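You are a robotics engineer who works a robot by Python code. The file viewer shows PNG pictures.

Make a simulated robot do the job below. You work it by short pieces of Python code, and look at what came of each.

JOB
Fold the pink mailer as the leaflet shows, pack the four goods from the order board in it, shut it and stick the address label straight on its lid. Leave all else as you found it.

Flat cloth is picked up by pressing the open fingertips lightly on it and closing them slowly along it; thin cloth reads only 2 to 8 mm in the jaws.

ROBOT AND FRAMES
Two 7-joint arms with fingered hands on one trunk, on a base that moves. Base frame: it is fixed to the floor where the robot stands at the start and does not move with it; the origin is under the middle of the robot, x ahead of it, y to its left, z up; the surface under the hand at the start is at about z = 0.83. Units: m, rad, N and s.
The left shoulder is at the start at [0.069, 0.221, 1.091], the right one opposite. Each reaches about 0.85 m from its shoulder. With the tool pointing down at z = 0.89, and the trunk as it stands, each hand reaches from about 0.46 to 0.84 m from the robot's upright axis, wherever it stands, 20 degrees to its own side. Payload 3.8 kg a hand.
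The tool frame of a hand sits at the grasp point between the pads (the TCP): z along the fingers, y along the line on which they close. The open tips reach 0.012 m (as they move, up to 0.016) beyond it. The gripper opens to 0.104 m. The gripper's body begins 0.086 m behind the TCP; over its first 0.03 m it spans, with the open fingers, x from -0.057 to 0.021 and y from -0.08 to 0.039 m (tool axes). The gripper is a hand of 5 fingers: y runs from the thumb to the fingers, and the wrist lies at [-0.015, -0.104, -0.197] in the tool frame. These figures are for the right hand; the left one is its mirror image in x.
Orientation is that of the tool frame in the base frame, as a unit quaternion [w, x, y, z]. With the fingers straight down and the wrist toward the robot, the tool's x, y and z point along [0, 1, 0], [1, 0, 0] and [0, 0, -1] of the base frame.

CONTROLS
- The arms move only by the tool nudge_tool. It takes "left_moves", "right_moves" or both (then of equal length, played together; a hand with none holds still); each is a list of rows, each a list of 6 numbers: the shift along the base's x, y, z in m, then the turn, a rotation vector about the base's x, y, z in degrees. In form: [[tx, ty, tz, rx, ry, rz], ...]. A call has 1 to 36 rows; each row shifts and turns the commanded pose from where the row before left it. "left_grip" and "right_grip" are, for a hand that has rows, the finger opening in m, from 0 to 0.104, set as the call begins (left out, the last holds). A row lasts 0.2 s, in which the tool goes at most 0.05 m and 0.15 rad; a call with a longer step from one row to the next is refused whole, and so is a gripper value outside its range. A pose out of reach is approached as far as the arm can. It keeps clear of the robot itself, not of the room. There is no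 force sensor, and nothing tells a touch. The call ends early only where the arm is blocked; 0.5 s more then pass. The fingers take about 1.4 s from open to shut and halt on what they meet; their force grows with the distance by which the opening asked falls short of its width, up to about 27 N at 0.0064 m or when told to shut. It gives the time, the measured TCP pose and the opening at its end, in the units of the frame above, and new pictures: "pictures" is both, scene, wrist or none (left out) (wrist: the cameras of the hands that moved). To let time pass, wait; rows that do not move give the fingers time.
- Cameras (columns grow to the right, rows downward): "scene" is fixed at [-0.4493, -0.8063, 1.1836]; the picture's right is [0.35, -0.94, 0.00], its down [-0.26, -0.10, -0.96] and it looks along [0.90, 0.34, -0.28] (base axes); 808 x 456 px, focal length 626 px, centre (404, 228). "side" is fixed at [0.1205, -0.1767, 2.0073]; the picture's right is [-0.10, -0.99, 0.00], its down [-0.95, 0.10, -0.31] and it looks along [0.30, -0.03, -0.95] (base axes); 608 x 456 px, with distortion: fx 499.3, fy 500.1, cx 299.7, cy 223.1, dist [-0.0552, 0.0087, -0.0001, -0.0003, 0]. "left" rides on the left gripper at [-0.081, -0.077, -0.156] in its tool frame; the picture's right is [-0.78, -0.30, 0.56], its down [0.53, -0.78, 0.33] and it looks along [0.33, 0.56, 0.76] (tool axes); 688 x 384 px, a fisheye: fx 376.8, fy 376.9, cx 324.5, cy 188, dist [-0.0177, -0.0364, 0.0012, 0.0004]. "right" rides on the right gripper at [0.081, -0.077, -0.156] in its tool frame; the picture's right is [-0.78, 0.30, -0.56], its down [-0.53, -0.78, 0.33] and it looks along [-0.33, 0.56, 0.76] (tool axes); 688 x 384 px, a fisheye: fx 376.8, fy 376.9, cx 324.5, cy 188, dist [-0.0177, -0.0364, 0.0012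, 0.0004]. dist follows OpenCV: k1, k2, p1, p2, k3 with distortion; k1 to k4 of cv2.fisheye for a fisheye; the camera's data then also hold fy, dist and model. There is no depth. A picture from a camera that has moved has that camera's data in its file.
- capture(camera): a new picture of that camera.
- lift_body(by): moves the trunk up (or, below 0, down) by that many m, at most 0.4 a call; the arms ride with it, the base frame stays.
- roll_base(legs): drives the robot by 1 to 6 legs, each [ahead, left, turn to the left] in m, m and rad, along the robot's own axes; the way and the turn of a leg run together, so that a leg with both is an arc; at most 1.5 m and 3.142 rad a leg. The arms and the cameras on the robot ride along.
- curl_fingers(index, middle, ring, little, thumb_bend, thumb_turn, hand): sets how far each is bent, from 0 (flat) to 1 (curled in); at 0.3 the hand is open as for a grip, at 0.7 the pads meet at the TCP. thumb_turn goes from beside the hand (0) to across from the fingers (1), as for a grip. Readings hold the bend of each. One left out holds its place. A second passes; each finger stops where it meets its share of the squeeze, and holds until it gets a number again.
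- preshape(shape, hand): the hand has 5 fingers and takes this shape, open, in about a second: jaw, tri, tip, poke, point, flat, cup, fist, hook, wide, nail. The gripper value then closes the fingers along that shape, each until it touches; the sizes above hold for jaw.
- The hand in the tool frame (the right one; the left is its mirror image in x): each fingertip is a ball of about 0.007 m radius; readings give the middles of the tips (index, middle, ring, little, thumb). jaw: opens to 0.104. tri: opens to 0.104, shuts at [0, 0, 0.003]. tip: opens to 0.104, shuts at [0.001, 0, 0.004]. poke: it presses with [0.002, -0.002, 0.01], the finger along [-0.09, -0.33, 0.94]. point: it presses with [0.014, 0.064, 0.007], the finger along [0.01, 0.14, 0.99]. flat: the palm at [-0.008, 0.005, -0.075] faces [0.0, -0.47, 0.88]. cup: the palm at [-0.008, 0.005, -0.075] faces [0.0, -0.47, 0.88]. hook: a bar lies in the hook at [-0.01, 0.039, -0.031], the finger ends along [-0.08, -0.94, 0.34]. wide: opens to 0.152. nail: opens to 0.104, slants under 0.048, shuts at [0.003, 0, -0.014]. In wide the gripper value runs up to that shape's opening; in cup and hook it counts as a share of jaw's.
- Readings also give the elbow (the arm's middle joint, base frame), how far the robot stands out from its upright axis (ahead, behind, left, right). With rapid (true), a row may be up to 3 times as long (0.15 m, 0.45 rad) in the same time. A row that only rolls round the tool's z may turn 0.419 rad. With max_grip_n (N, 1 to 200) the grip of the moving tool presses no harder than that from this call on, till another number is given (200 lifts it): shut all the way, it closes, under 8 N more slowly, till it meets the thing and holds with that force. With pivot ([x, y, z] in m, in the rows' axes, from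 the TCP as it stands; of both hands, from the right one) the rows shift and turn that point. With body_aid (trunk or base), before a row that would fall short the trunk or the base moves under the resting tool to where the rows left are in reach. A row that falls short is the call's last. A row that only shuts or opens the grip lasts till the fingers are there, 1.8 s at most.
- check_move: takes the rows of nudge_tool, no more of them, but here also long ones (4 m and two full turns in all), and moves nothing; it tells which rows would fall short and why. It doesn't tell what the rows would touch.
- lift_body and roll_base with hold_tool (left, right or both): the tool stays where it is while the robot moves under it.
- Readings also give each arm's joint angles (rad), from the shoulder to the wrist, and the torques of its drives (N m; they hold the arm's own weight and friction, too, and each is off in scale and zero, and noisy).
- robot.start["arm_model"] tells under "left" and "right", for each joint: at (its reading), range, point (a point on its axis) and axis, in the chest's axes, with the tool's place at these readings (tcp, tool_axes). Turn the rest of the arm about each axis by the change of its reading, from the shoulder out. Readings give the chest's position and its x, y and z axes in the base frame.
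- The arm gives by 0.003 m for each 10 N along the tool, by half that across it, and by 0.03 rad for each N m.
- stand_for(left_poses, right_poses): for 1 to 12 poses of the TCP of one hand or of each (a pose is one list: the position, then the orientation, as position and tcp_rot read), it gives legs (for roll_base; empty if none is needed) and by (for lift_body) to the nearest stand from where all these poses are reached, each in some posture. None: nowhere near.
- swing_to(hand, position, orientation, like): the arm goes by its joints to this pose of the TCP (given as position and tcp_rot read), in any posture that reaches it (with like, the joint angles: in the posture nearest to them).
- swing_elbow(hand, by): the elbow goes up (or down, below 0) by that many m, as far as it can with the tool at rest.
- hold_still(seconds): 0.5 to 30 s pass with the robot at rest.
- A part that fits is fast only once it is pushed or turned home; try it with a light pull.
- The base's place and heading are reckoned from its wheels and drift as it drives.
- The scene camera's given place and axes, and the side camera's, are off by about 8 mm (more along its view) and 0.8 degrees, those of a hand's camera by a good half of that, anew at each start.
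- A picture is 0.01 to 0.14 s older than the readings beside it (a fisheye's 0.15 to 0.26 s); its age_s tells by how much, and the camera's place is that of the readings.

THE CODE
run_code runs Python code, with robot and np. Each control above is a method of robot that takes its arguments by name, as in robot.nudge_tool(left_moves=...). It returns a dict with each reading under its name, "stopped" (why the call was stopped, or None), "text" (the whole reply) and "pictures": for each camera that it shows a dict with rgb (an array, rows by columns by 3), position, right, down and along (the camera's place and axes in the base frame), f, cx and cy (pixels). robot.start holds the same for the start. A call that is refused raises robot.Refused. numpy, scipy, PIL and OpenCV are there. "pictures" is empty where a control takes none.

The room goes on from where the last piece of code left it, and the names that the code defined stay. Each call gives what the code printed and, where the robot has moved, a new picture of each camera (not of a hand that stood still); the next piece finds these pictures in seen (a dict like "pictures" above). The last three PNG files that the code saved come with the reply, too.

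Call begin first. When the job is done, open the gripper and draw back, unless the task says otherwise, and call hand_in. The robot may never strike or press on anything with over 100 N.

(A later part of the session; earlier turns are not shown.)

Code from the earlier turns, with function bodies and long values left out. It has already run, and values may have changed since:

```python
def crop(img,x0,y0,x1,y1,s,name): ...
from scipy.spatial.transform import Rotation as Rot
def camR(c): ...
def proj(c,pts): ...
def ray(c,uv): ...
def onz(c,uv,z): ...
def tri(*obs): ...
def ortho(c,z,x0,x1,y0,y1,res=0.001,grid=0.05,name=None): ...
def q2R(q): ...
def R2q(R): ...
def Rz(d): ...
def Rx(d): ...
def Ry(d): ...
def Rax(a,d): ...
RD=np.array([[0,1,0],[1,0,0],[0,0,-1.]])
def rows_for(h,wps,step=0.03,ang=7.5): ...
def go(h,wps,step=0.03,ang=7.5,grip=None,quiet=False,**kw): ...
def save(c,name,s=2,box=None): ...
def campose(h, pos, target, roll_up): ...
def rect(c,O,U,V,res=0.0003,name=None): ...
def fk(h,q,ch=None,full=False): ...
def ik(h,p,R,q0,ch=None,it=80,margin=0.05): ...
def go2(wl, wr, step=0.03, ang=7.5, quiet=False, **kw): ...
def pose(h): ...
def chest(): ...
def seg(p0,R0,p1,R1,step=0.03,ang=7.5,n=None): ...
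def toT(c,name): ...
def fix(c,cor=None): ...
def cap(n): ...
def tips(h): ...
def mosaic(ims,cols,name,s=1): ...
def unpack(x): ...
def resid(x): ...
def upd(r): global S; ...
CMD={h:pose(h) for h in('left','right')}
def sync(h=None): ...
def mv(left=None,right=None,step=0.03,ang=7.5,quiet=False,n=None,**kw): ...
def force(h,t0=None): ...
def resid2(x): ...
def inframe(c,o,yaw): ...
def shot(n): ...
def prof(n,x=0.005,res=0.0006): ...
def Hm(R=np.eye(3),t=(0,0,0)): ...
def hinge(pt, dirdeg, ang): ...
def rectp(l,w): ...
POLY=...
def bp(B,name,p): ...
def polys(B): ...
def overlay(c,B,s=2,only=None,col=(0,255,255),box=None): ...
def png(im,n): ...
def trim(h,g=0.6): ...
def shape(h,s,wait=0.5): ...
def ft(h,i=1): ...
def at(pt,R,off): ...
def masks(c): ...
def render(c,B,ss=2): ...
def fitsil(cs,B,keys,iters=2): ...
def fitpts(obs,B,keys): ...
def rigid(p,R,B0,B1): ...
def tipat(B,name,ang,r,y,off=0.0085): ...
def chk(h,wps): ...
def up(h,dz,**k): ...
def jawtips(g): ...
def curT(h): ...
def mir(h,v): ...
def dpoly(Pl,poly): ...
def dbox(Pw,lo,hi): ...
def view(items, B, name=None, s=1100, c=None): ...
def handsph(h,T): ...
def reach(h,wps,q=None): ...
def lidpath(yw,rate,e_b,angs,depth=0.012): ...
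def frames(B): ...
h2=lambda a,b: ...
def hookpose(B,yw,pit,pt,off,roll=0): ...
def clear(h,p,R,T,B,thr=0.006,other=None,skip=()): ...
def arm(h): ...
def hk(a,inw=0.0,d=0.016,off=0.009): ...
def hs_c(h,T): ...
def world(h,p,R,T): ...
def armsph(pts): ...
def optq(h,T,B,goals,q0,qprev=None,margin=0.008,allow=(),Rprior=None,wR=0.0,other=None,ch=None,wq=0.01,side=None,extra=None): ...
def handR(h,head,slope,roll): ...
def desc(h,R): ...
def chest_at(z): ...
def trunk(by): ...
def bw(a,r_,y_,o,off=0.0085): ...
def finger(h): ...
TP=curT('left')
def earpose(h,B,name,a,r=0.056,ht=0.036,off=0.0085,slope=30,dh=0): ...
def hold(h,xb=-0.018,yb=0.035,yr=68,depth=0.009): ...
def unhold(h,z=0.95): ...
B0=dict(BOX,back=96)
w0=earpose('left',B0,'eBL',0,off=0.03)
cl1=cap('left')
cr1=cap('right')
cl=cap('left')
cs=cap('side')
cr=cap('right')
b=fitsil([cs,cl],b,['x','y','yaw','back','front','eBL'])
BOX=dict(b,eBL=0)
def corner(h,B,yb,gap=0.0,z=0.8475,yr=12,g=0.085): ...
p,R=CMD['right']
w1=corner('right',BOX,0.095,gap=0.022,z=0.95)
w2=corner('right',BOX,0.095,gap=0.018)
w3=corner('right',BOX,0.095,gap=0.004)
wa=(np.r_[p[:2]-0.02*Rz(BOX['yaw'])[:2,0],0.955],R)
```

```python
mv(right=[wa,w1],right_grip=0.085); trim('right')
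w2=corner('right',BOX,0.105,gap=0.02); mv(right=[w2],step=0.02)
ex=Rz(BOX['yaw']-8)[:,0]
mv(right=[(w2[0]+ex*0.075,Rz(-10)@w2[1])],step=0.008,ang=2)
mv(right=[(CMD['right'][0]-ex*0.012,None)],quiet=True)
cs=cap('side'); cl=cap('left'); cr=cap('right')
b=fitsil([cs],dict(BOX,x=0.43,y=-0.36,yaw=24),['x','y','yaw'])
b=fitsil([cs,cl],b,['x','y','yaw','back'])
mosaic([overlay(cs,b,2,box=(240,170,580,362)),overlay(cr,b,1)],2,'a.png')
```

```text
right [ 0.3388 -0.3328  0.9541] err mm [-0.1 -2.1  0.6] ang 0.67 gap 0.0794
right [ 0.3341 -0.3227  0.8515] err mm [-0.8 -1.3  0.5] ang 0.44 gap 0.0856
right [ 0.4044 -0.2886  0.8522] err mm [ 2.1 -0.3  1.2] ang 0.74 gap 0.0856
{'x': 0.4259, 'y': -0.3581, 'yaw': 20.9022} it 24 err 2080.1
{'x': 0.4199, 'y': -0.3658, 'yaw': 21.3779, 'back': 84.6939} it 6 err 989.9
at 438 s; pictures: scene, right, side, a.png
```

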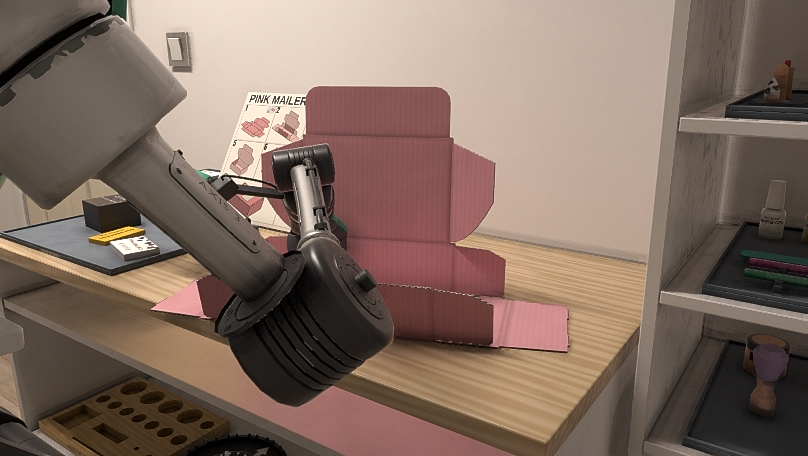

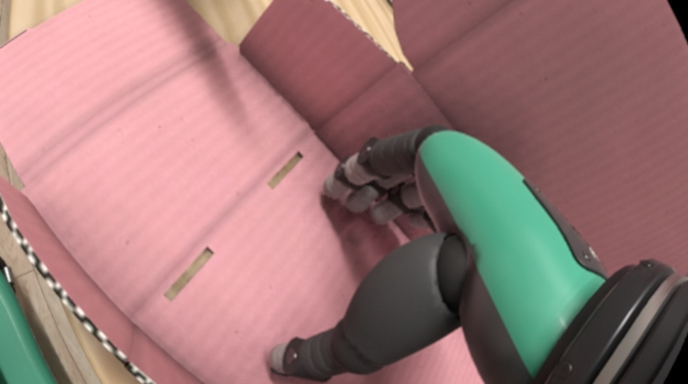

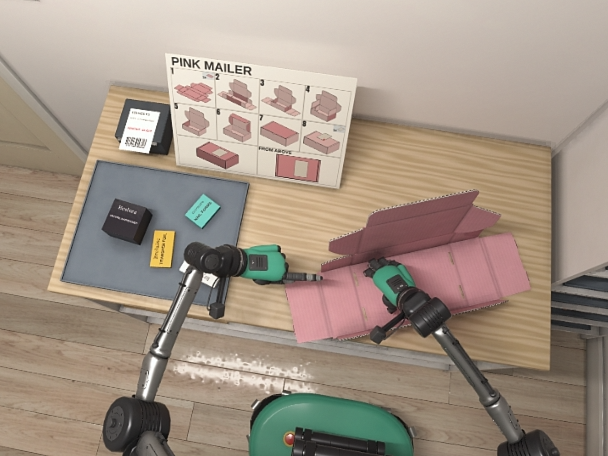

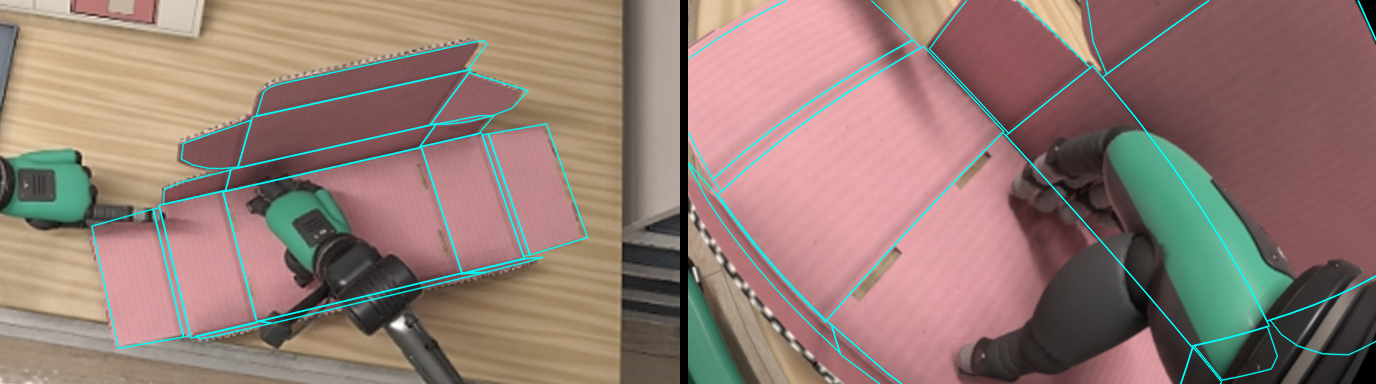

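```python
BOX=dict(b,front=79)
def press(h,depth=0.011):
    p,R=CMD[h]; trim(h,0.4); t=force(h); mv(**{h:[([p[0],p[1],0.8445-depth],R)]},step=0.008,quiet=True); print('hold force',force(h,t).round(1),tips(h)[:,2]); return t
w=corner('right',BOX,0.042,gap=0.009,yr=8,z=0.85); print(clear('right',*w,jawtips(0.085),BOX,thr=0.006,skip=('floor','table')))
mv(right=[w],step=0.015); t0=press('right')
ek=dict(r=0.060,ht=0.024,slope=38)
w0=earpose('left',BOX,'eBL',0,off=0.03,**ek)
for a in(0,60,128): print(clear('left',*earpose('left',BOX,'eBL',a,**ek),TP,dict(BOX,eBL=a),thr=0.008,other=('right',*pose('right'),curT('right'))))
mv(left=[(CMD['left'][0]+[0.02,0.06,0.02],None),(w0[0]+[0.0,0.05,0.05],w0[1]),w0]); trim('left',0.8)
mv(left=[earpose('left',BOX,'eBL',a,**ek) for a in(0,12,24,35)],step=0.006)
cl=cap('left'); cr=cap('right')
mosaic([overlay(cr,dict(BOX,eBL=32),1),overlay(cl,dict(BOX,eBL=32),1)],2,'a.png')
```

```text
{'middle/back': -1, 'ring/back': 2, 'middle/lid': 5}
right [ 0.4194 -0.3352  0.8551] err mm [1.8 0.3 1.6] ang 0.28 gap 0.0856
hold force [-5.9 -1.8 17.8] [0.8391 0.84   0.8441 0.8592 0.8392]
{'index/eBL': 0, 'index_tip/eBL': 0}
{'index/eBL': 7, 'index_tip/eBL': 0}
{'index/eBL': 7, 'index_tip/eBL': 0}
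left [ 0.4492 -0.0529  0.8225] err mm [ 0.1  4.1 -1.7] ang 0.29 gap 0.0452
left [ 0.3924 -0.0881  0.8311] err mm [-0.6 -4.2  1.6] ang 0.15 gap 0.0439
at 446 s; pictures: scene, right, left, side, a.png
```

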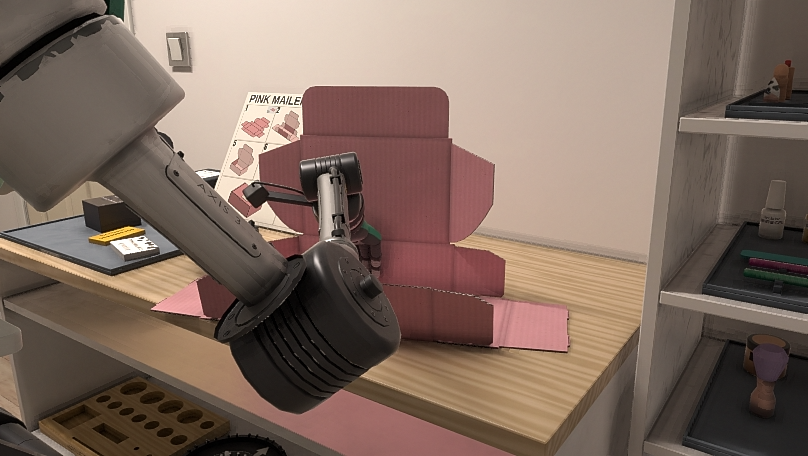

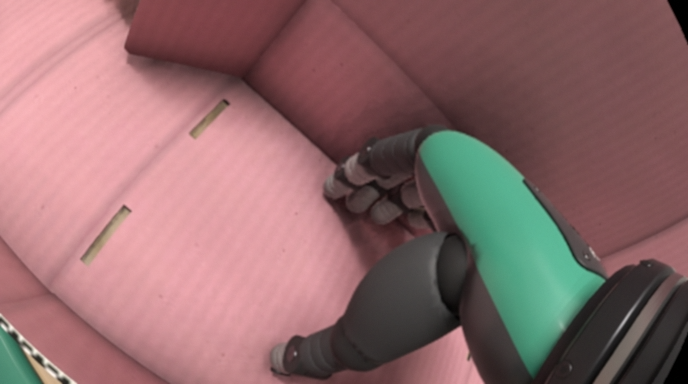

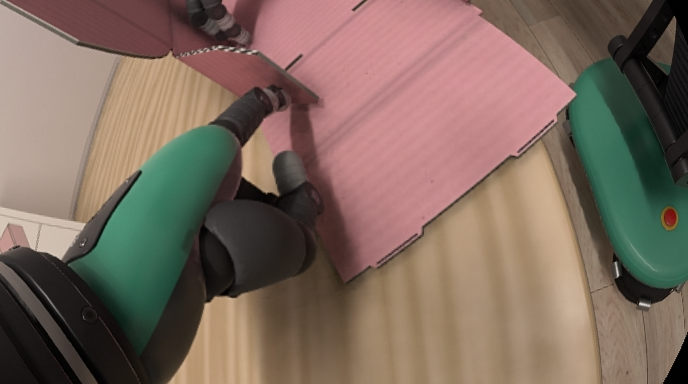

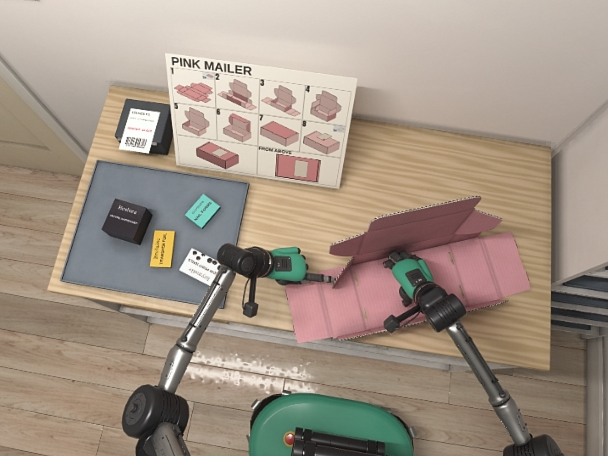

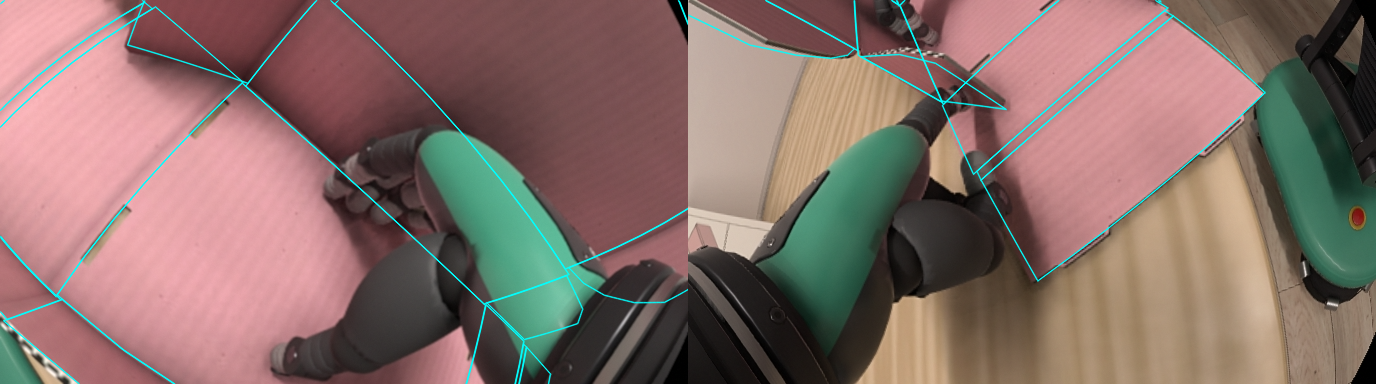

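```python
def trim(h,g=0.6,wait=True):
    if wait: upd(robot.hold_still(seconds=0.5))
    p,R=pose(h); e=p-CMD[h][0]
    CMD[h]=(CMD[h][0]+g*e, Rot.from_rotvec(g*Rot.from_matrix(R@CMD[h][1].T).as_rotvec()).as_matrix()@CMD[h][1]); return e
print(trim('left',0.7))
mv(left=[earpose('left',BOX,'eBL',a,**ek) for a in(50,65,80,95,108,118,128)],step=0.007)
upd(robot.hold_still(seconds=0.5))
cl1=cap('left'); cr1=cap('right')
mv(left=[earpose('left',BOX,'eBL',a,**ek) for a in(110,90,70,55)],step=0.012)
upd(robot.hold_still(seconds=0.5))
cl=cap('left'); cr=cap('right'); cs=cap('side')
mosaic([overlay(cr1,dict(BOX,eBL=125),1),overlay(cr,dict(BOX,eBL=88),1),overlay(cl1,dict(BOX,eBL=125),1),overlay(cl,dict(BOX,eBL=88),1)],2,'a.png')
```

```text
[-0.0003 -0.004   0.0012]
left [ 0.38   -0.1756  0.833 ] err mm [-0.8  0.5  1.2] ang 0.4 gap 0.0442
left [ 0.3797 -0.102   0.8338] err mm [0.5 0.2 2.7] ang 0.31 gap 0.0457
at 456 s; pictures: scene, right, left, side, a.png
```

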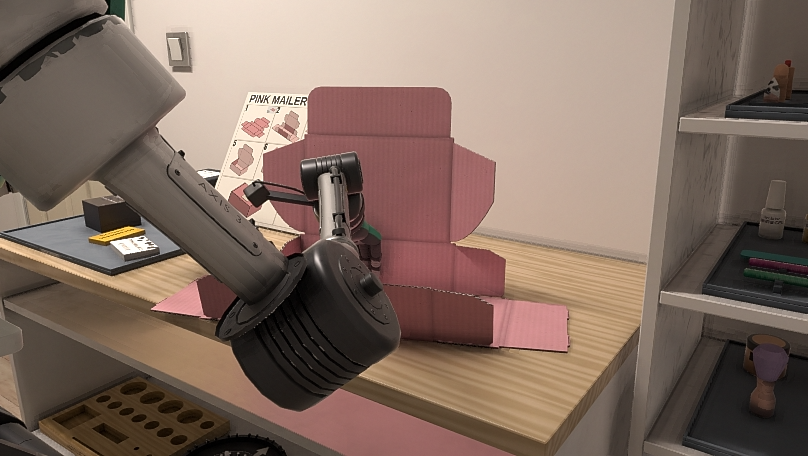

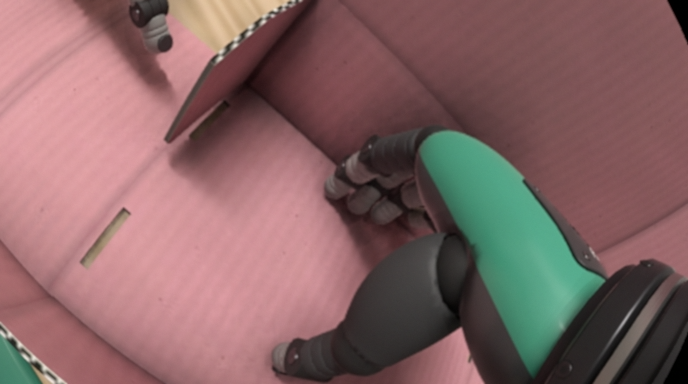

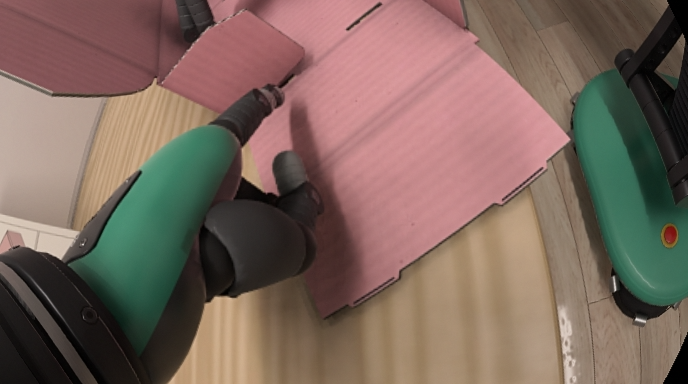

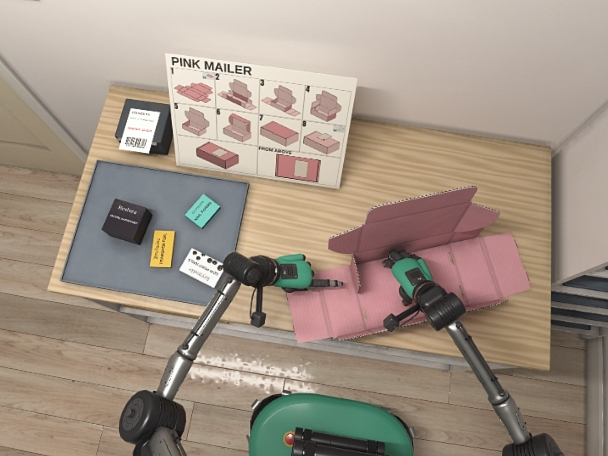

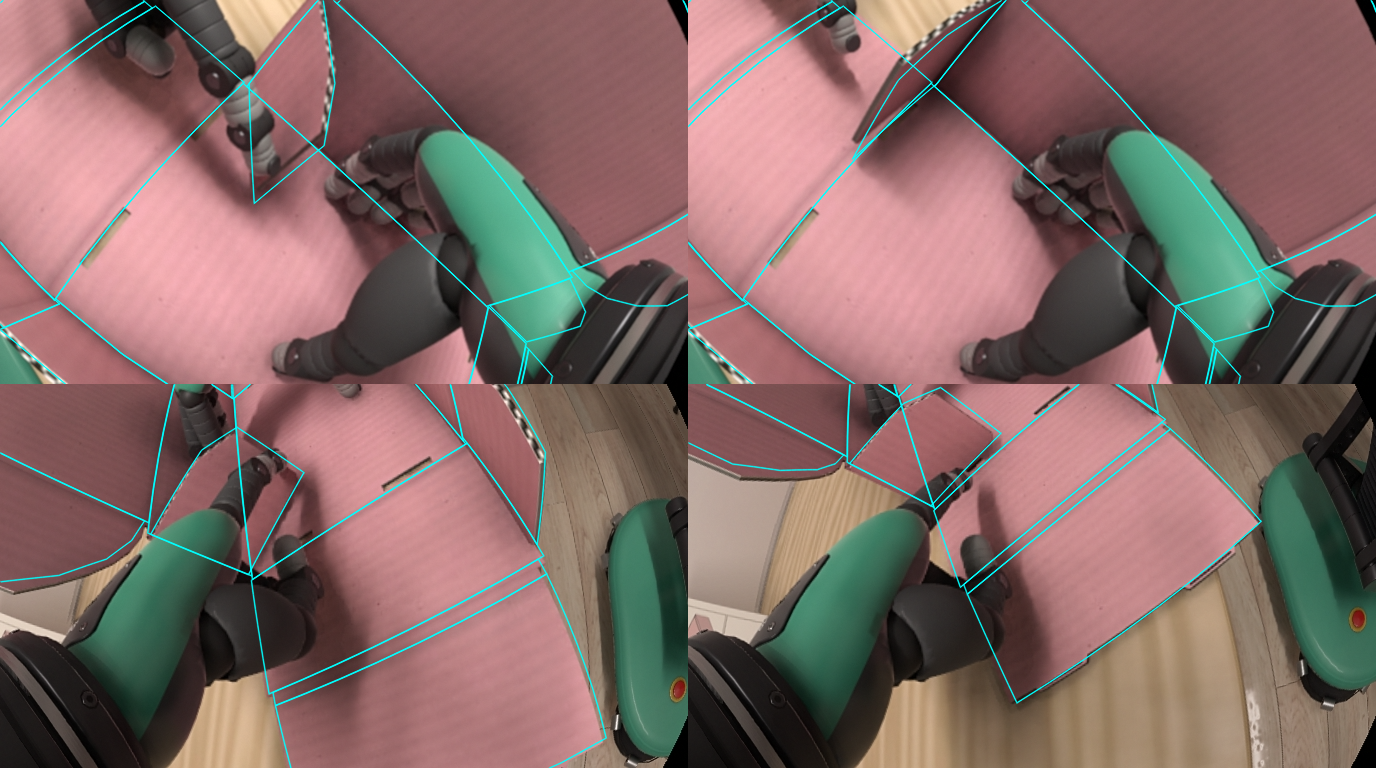

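```python
BOX.update(eBL=87,back=83)
ear=[(0,0.004),(0.077,0.005),(0.077,0.061),(0.055,0.073),(0,0.077)]
for s,k in((1,'L'),(-1,'R')): POLY['eB'+k]=[(a,-s*b_) for a,b_ in ear]; POLY['eF'+k]=[(a,s*b_) for a,b_ in ear]
ekf=dict(r=0.058,ht=0.028,slope=36,dh=-8)
Bf=lambda a:dict(BOX,front=np.interp(a,[0,30,80,128],[79,84,85,83]))
w0=earpose('left',BOX,'eFL',0,off=0.03,**ekf)
cur=CMD['left'][0]; ey=Rz(BOX['yaw'])[:,1]
pre=[(cur+ey*0.07+[0,0,0.01],None),(w0[0]+ey*0.06+[0,0,0.01],w0[1]),w0]
path=[earpose('left',Bf(a),'eFL',a,**ekf) for a in(0,12,24,36,50,65,80,95,108,118,128)]
for w,a in((pre[1],0),(w0,0),(path[5],65),(path[-1],128)): print(clear('left',*w,TP,dict(Bf(a),eFL=a),thr=0.008,other=('right',*pose('right'),curT('right'))))
if chk('left',pre+path):
    mv(left=pre); trim('left',0.6)
    mv(left=path,step=0.007); upd(robot.hold_still(seconds=0.5))
    cl1=cap('left'); cr1=cap('right')
    mv(left=[earpose('left',Bf(a),'eFL',a,**ekf) for a in(110,90,70,55)],step=0.012)
    mv(left=[(CMD['left'][0]+ey*0.04+[0,0,0.05],None)]); upd(robot.hold_still(seconds=0.5))
    cl=cap('left'); cr=cap('right'); cs=cap('side')
    mosaic([overlay(cr1,dict(BOX,eFL=125,front=83),1),overlay(cr,dict(BOX,eFL=88,front=83),1),overlay(cl1,dict(BOX,eFL=125,front=83),1),overlay(cl,dict(BOX,eFL=88,front=83),1)],2,'a.png')
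```

```text
{}
{}
{'index/eFL': 7, 'index_tip/eFL': 0}
{'middle/eBL': 8, 'index_tip/eFL': 0}
['every row is in reach']
left [ 0.2182 -0.1486  0.8225] err mm [-2.5 -3.1  1. ] ang 0.21 gap 0.0457
left [ 0.3541 -0.1895  0.833 ] err mm [ 0.8  3.3 -0.7] ang 0.35 gap 0.0509
left [ 0.3049 -0.1306  0.8309] err mm [ 0.8  2.4 -0.8] ang 0.18 gap 0.0454
left [ 0.2892 -0.0944  0.8825] err mm [-0.3  1.3  0.8] ang 0.24 gap 0.0454
at 470 s; pictures: scene, left, side, a.png
```

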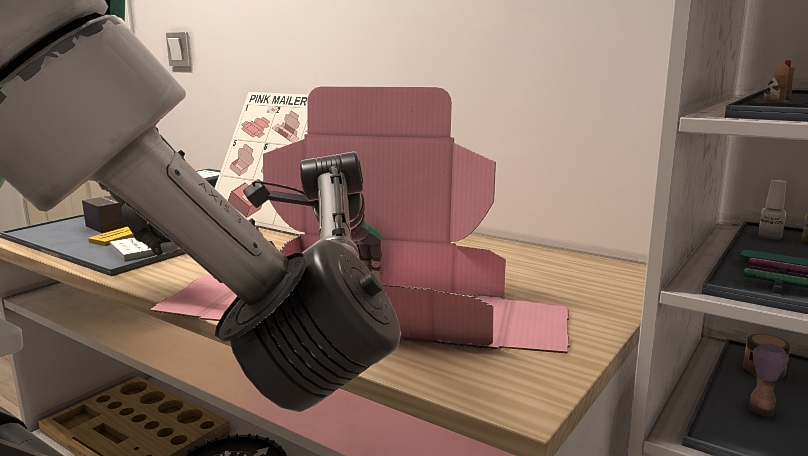

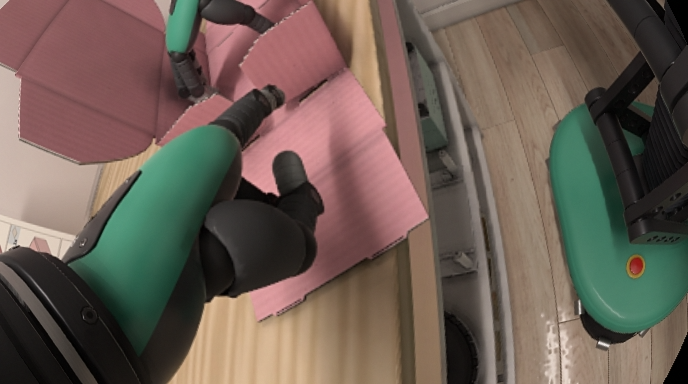

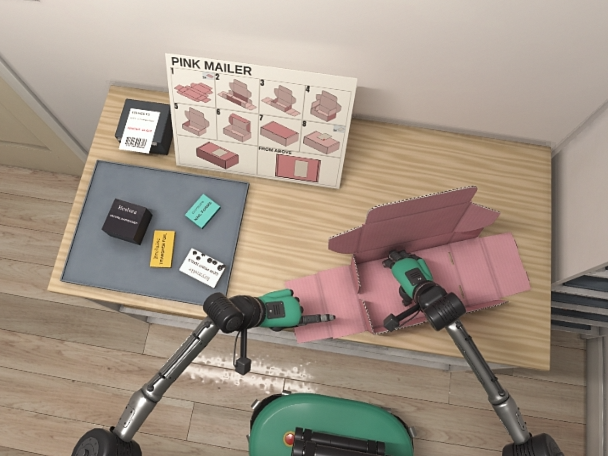

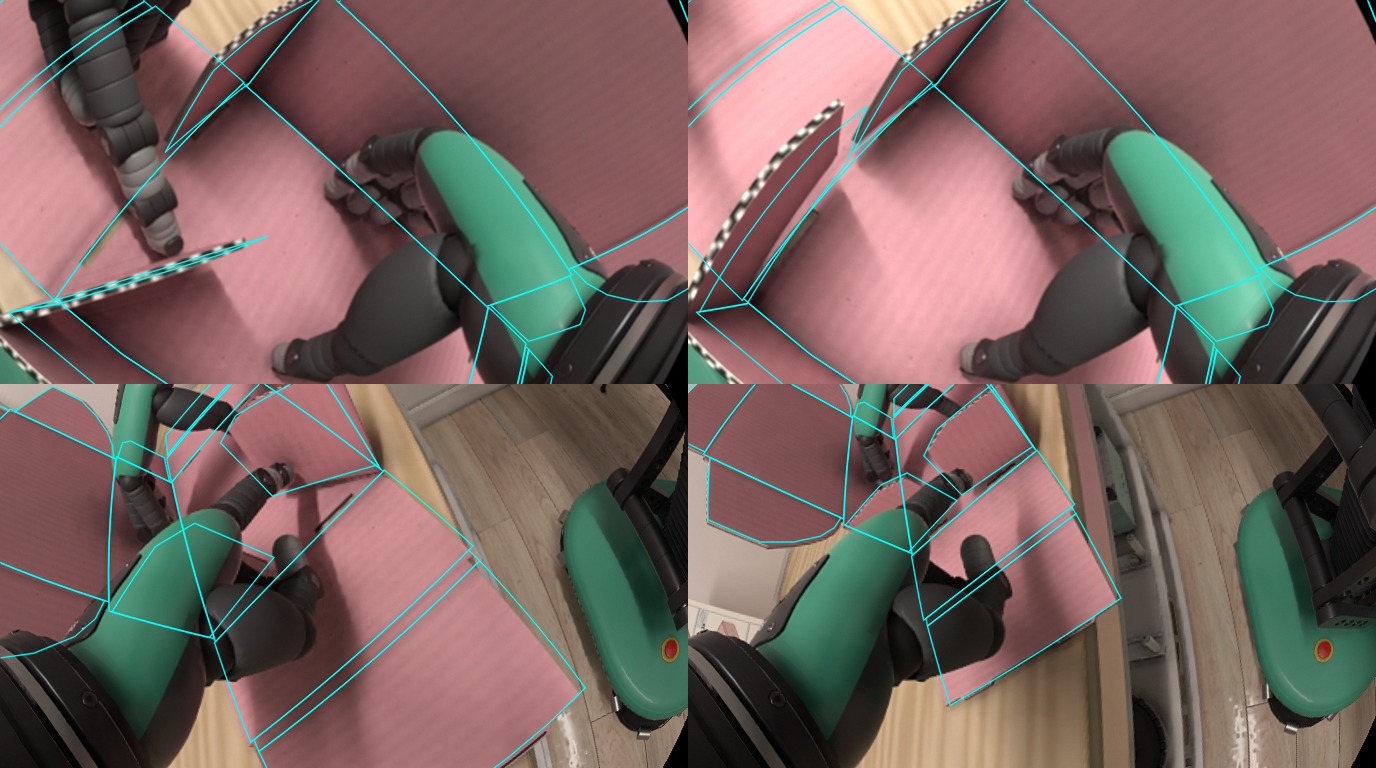

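```python
BOX.update(eFL=85,front=79)
def hookshape(h):
    shape(h,'nail',0.7); mv(**{h:[(None,None)],h+'_grip':0.045},quiet=True); upd(robot.hold_still(seconds=0.5))
    upd(robot.curl_fingers(index=0.95,hand=h)); upd(robot.hold_still(seconds=0.5)); print(curT(h)[[0,4]])
mv(left=[(CMD['left'][0]+[0,0.03,0.06],Rz(-35)@Ry(-10)@RD)],quiet=True)
hookshape('left'); TN=curT('left'); oT=ft('left',4); trim('left')
def sidehook(h,B,a,xb,rr,off=0.009,yr=62,pit=12):
    s=1 if h=='left' else -1; k='L' if s==1 else 'R'; b=dict(B); b['side'+k]=a
    return at(bp(b,'side'+k,(rr,-s*xb,-off)),Rz(B['yaw']-s*yr)@Ry(-pit)@RD,mir(h,TN[4]))
print(bp(BOX,'inL',(0.076,0.073)),bp(BOX,'sideL',(0.152,0.062)))
k1=dict(yr=48,pit=20)
pre=[sidehook('left',BOX,0,-0.085,0.180,off=-0.04,**k1),sidehook('left',BOX,0,-0.085,0.180,off=0.017,**k1),sidehook('left',BOX,0,-0.064,0.153,off=0.017,**k1)]
path=[sidehook('left',BOX,0,-0.064,0.153,off=0.0,**k1),sidehook('left',BOX,10,-0.056,0.149,yr=55,pit=15),sidehook('left',BOX,22,-0.05,0.147,yr=65,pit=12),sidehook('left',BOX,36,-0.046,0.146,yr=72,pit=12),sidehook('left',BOX,50,-0.046,0.145,yr=75,pit=12),sidehook('left',BOX,58,-0.046,0.145,yr=75,pit=12)]
for w,a in zip(pre+path,(0,0,0,3,10,22,36,50,58)): print(a,clear('left',*w,TN,dict(BOX,sideL=a),thr=0.008,other=('right',*pose('right'),curT('right'))))
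chk('left',pre+path)
```

```text
[[ 0.0051 -0.0091 -0.0446]
 [ 0.0015 -0.0307 -0.0148]]
[ 0.2466 -0.1233  0.8315] [ 0.2609 -0.1295  0.8315]
0 {}
0 {'index/inL': 5, 'index_tip/inL': 6, 'middle/inL': 5}
0 {'index/inL': 5, 'index_tip/inL': 6, 'middle/inL': 5, 'middle_tip/inL': 8, 'thumb/inL': 1, 'thumb_tip/inL': 5, 'index/table': 8, 'middle/table': 8, 'thumb_tip/table': 6}
3 {'thumb/inL': -4, 'thumb_tip/inL': -3, 'thumb_tip/table': 6}
10 {'thumb/inL': -6, 'thumb_tip/inL': -2}
22 {'thumb/inL': -3, 'thumb_tip/inL': 0}
36 {'thumb/inL': 2, 'thumb_tip/inL': 1}
50 {'thumb/inL': 6, 'thumb_tip/inL': 1}
58 {'thumb_tip/inL': 1}
['every row is in reach']
at 478 s; pictures: scene, left, side
```

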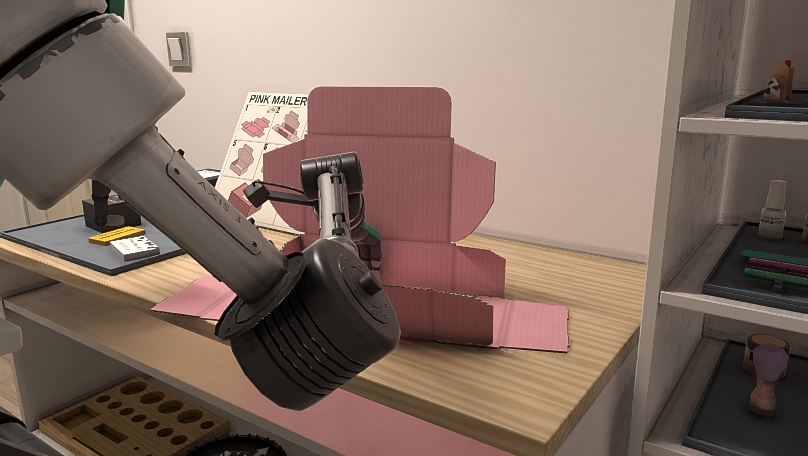

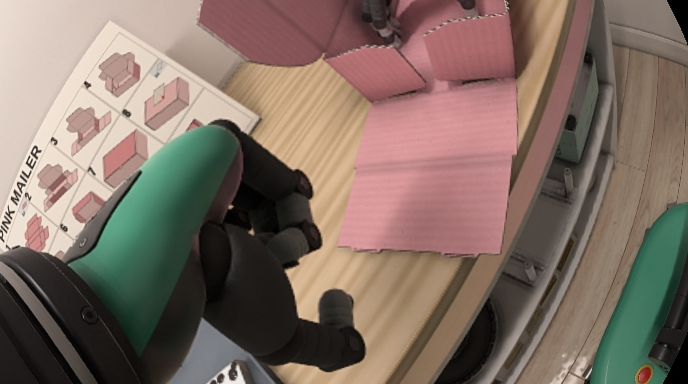

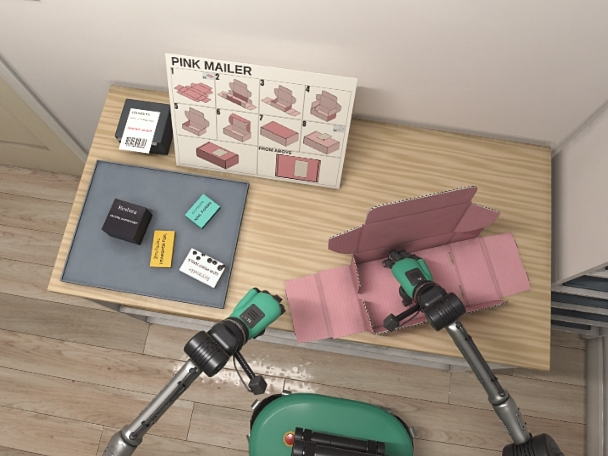

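```python
cl=cap('left')
ortho(cl,0.831,0.2,0.42,-0.28,0.0,res=0.0003,grid=0.02,name='a.png');
```

```text
at 478 s; pictures: a.png
```

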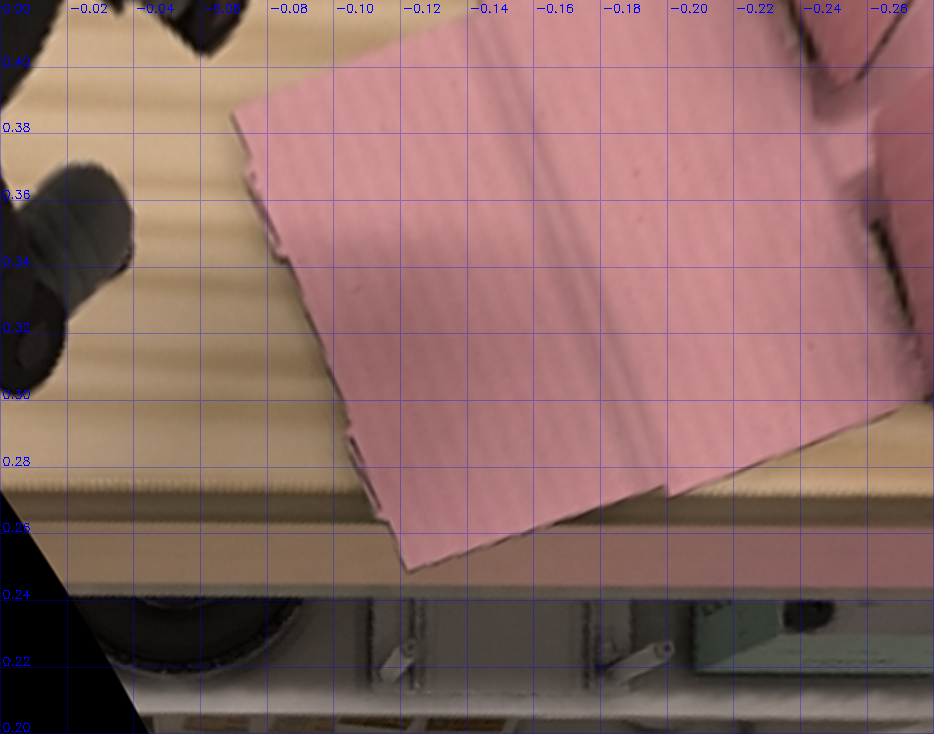

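```python
pre=[sidehook('left',BOX,0,-0.085,0.180,off=-0.04,**k1),sidehook('left',BOX,0,-0.085,0.180,off=0.0145,**k1),sidehook('left',BOX,0,-0.063,0.154,off=0.0145,**k1)]
mv(left=pre[:1]); trim('left',0.6); mv(left=pre[1:2],step=0.015); trim('left',0.4); mv(left=pre[2:],step=0.006)
cl1=cap('left')
mv(left=path[:2],step=0.005); upd(robot.hold_still(seconds=0.5)); cl2=cap('left')
mosaic([cl1,cl2],2,'a.png')
```

```text
left [ 0.2616 -0.1252  0.8689] err mm [1.4 0.4 0.8] ang 0.11 gap 0.0241
left [ 0.2606 -0.125   0.8138] err mm [0.4 0.7 0.2] ang 0.06 gap 0.0241
left [ 0.2891 -0.1419  0.8148] err mm [-1.1 -0.   1.2] ang 0.17 gap 0.0241
left [ 0.2969 -0.1484  0.8419] err mm [ 0.4 -0.4 -0.3] ang 0.18 gap 0.0246
at 486 s; pictures: scene, left, side, a.png
```

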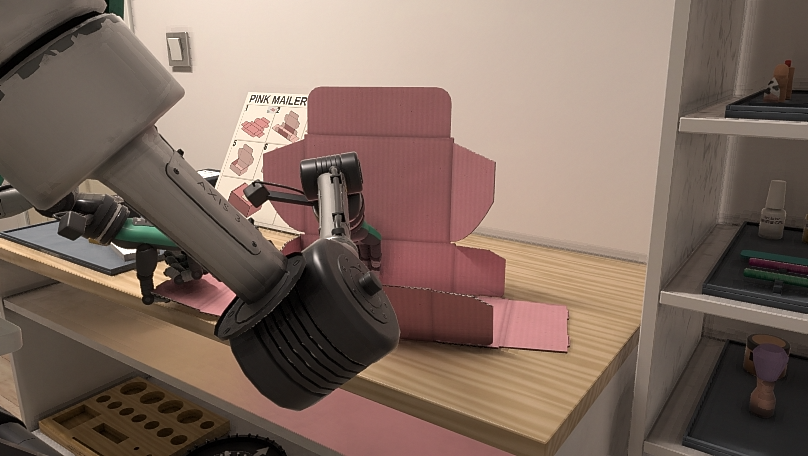

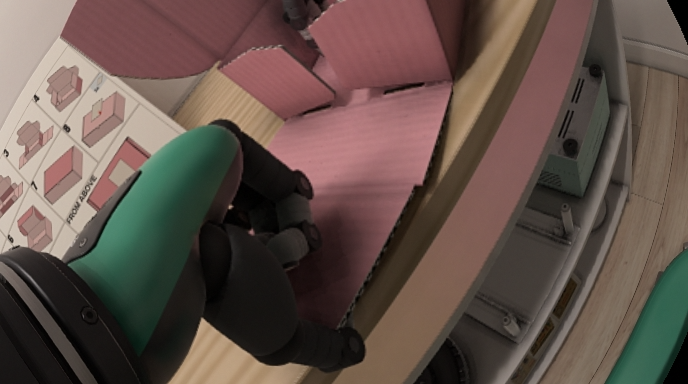

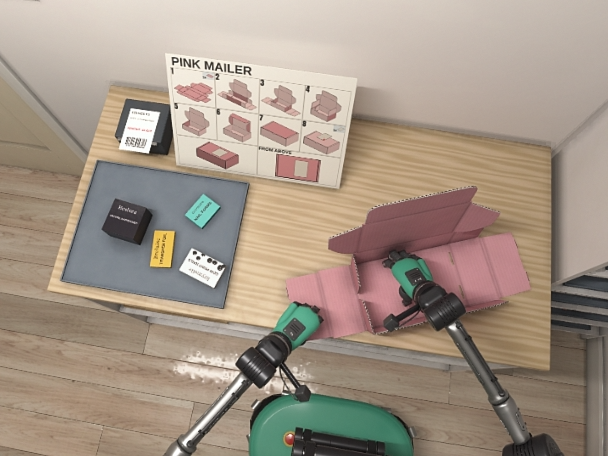

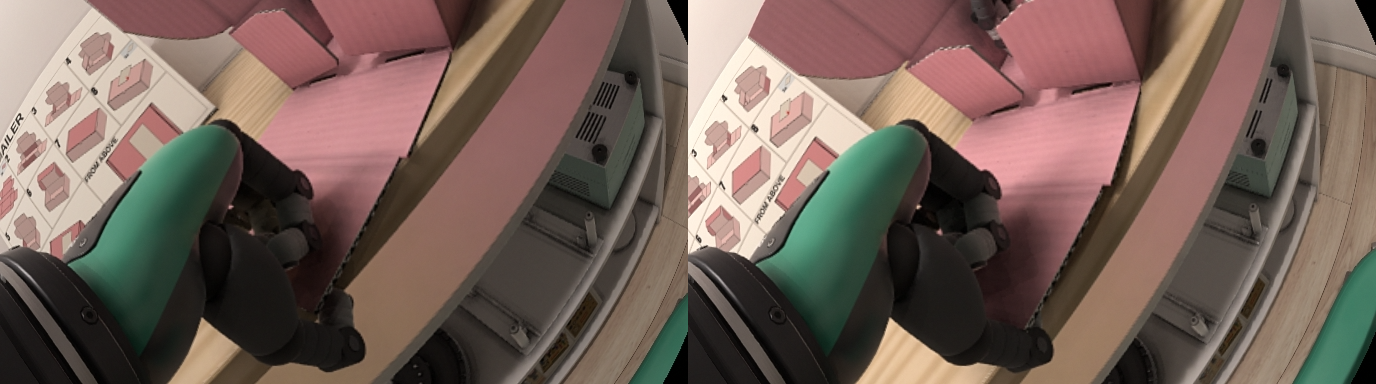

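```python
mv(left=path[2:],step=0.008); upd(robot.hold_still(seconds=0.5)); cl1=cap('left'); cs1=cap('side')
k2=dict(yr=75,pit=12)
mv(left=[sidehook('left',BOX,45,-0.046,0.147,**k2),sidehook('left',BOX,32,-0.046,0.150,**k2),sidehook('left',BOX,28,-0.055,0.19,**k2)],step=0.008)
mv(left=[(CMD['left'][0]+[-0.0,0.02,0.07],None)]); upd(robot.hold_still(seconds=0.5))
cl=cap('left'); cs=cap('side')
b1=fitsil([cl1,cs1],dict(BOX,sideL=52,spL=5,inL=5),['sideL','inL'])
b=fitsil([cl,cs],dict(BOX,sideL=28),['sideL','inL','front','back'])
mosaic([overlay(cl1,b1,1),overlay(cl,b,1)],2,'a.png')
```

```text
left [ 0.3212 -0.2142  0.9427] err mm [-0.  -1.9  1.1] ang 0.32 gap 0.0245
left [ 0.2815 -0.1355  0.9066] err mm [ 0.6 -1.4  1.9] ang 0.34 gap 0.0242
left [ 0.2813 -0.1151  0.9767] err mm [ 0.4 -1.   2. ] ang 0.4 gap 0.0242
{'sideL': 52.2861, 'inL': 10.8316} it 20 err 1875.1
{'sideL': 27.4096, 'inL': -0.0618, 'front': 79.4387, 'back': 82.6204} it 24 err 691.5
at 496 s; pictures: scene, left, side, a.png
```

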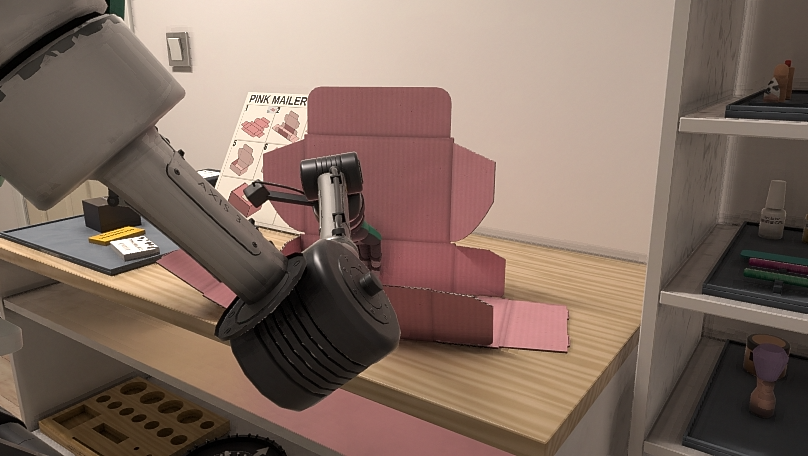

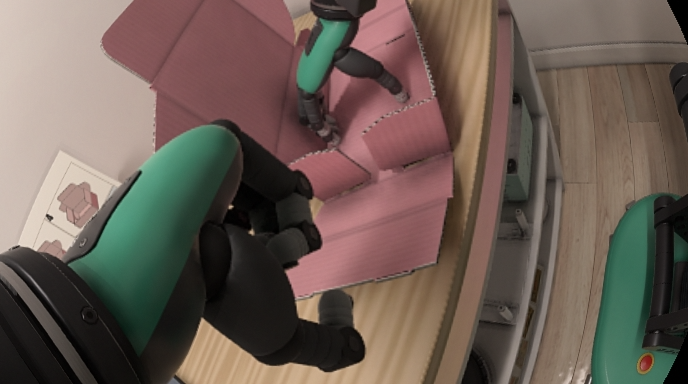

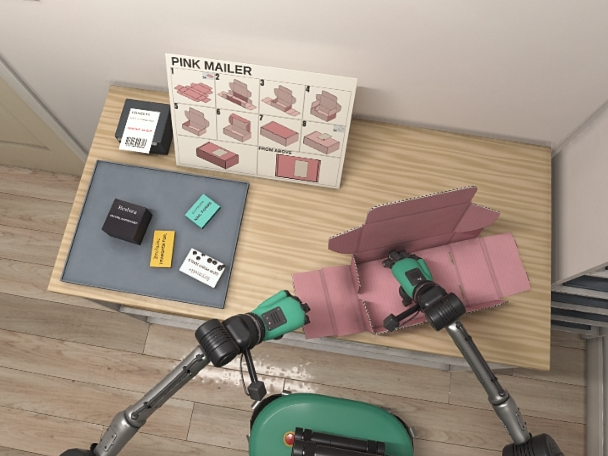

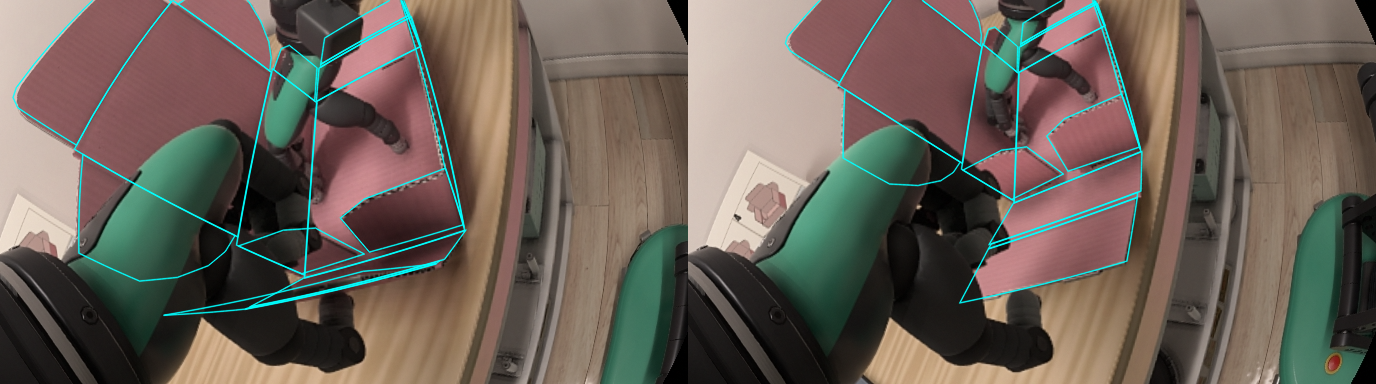

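```python
BOX=b
mv(left=[([0.28,0.03,1.03],Rz(-35)@RD)],quiet=True)
p,R=CMD['right']; ex=Rz(BOX['yaw'])[:,0]
mv(right=[([p[0],p[1],0.86],R),(np.r_[(p-ex*0.02)[:2],0.95],R)],quiet=True,step=0.02)
Rg=Rz(BOX['yaw'])@Ry(-8)@RD; pg=bp(BOX,'front',(0.024,0.085))
print(clear('right',pg,Rg,jawtips(0.04),BOX,thr=0.008))
zup=-Rg[:,2]
mv(right=[(pg+zup*0.10,Rg)],right_grip=0.04); trim('right',0.7)
mv(right=[(pg,Rg)],step=0.02)
mv(right=[(None,None)],right_grip=0.0,max_grip_n=20)
B1=dict(BOX,x=0.41,y=-0.275,yaw=-21)
Bm=dict(BOX,x=0.415,y=-0.33,yaw=0)
wp=[rigid(*CMD['right'],BOX,Bm),rigid(*CMD['right'],BOX,B1)]
if chk('right',wp): mv(right=wp,step=0.008,ang=2)
cs=cap('side'); cl=cap('left'); b=fitsil([cs],dict(B1,yaw=-16),['x','y','yaw']); png(overlay(cs,b,2,box=(230,130,580,400)),'a.png')
```

```text
{}
right [ 0.3586 -0.4794  0.9531] err mm [-1.7  1.  -1. ] ang 0.33 gap 0.0379
right [ 0.3752 -0.4762  0.8561] err mm [ 2.  -0.9  1. ] ang 0.25 gap 0.0377
right [ 0.3751 -0.4758  0.8562] err mm [ 1.9 -0.5  1.1] ang 0.49 gap 0.0
['every row is in reach']
right [ 0.302  -0.3242  0.8554] err mm [0.4 0.3 0.3] ang 0.24 gap 0.0
{'x': 0.4075, 'y': -0.2737, 'yaw': -24.8103} it 24 err 2202.0
at 509 s; pictures: scene, right, left, side, a.png
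```

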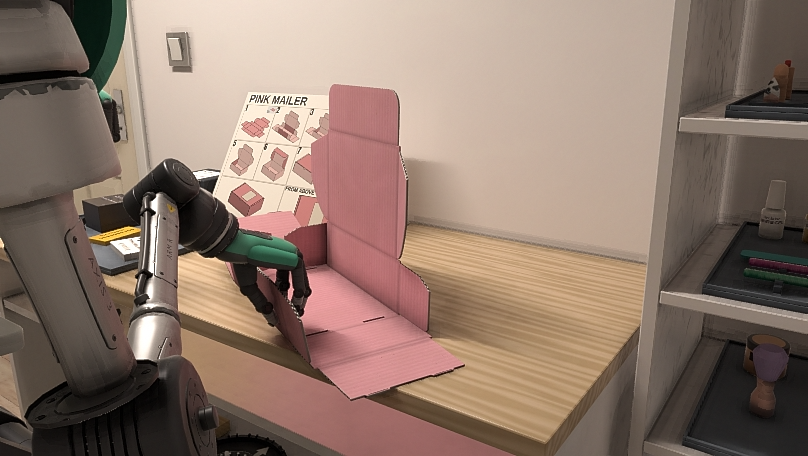

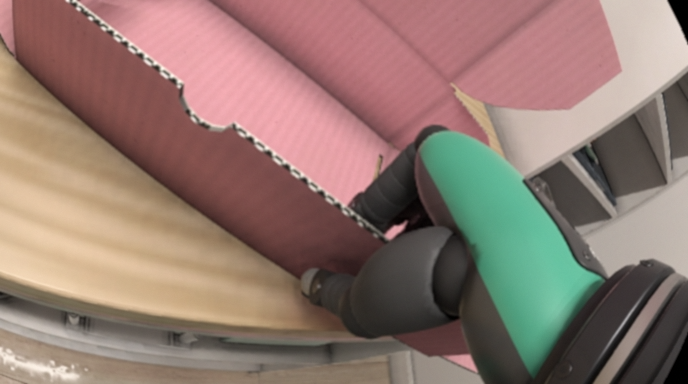

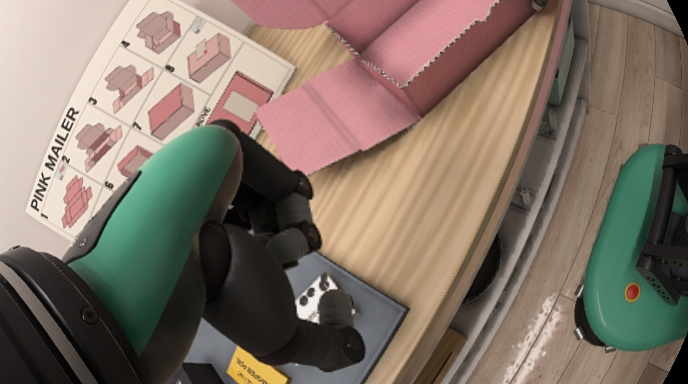

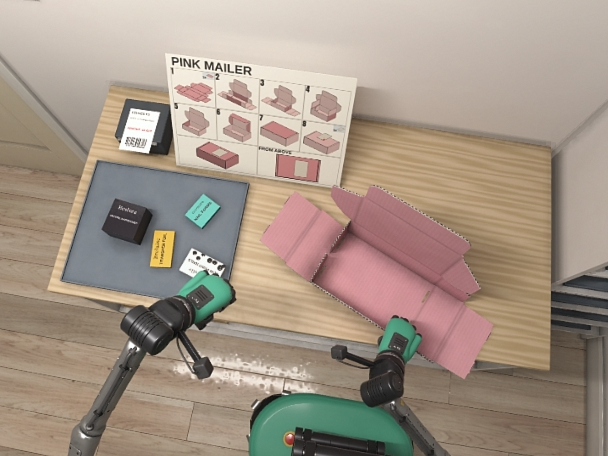

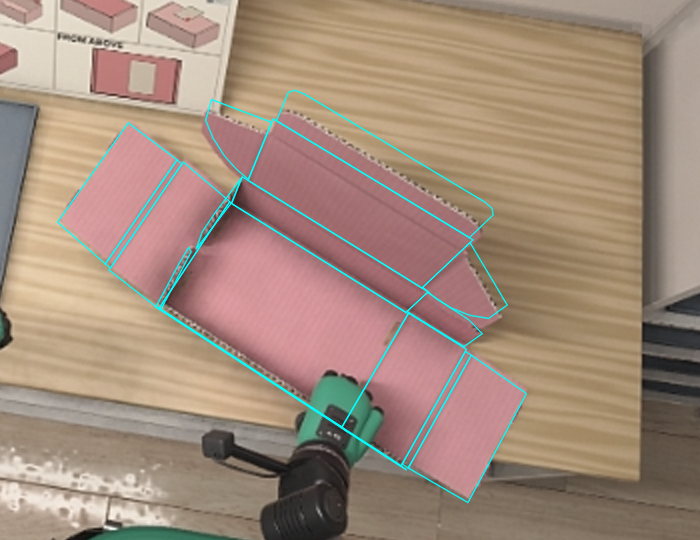

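```python
mv(right=[(None,None)],right_grip=0.04,max_grip_n=200,quiet=True)
mv(right=[(CMD['right'][0]-CMD['right'][1][:,2]*0.10,None),([0.33,-0.56,1.0],handR('right',55,35,0))],quiet=True)
finger('right'); shape('left','jaw',0); mv(left=[([0.33,-0.10,1.02],Rz(-35)@Ry(5)@RD)],left_grip=0.085,quiet=True); trim('left'); trim('right')
cs=cap('side'); cl=cap('left'); cr=cap('right')
b=fitsil([cs,cl,cr],dict(b,back=87),['x','y','yaw','back','front','sideL'])
mosaic([overlay(cl,b,1),overlay(cr,b,1)],2,'a.png')
```

```text
[[ 0.0117  0.0963 -0.0238]
 [-0.01   -0.0066 -0.0558]
 [-0.0251 -0.0102 -0.0625]
 [-0.0386 -0.0099 -0.0671]
 [ 0.0105  0.0375 -0.0336]] [0.0, 1.0, 1.0, 1.0, 1.0, 0.93]
{'x': 0.4116, 'y': -0.2789, 'yaw': -25.6065, 'back': 88.1296, 'front': 79.9321, 'sideL': 24.9377} it 14 err 2816.5
at 526 s; pictures: scene, right, left, side, a.png
```

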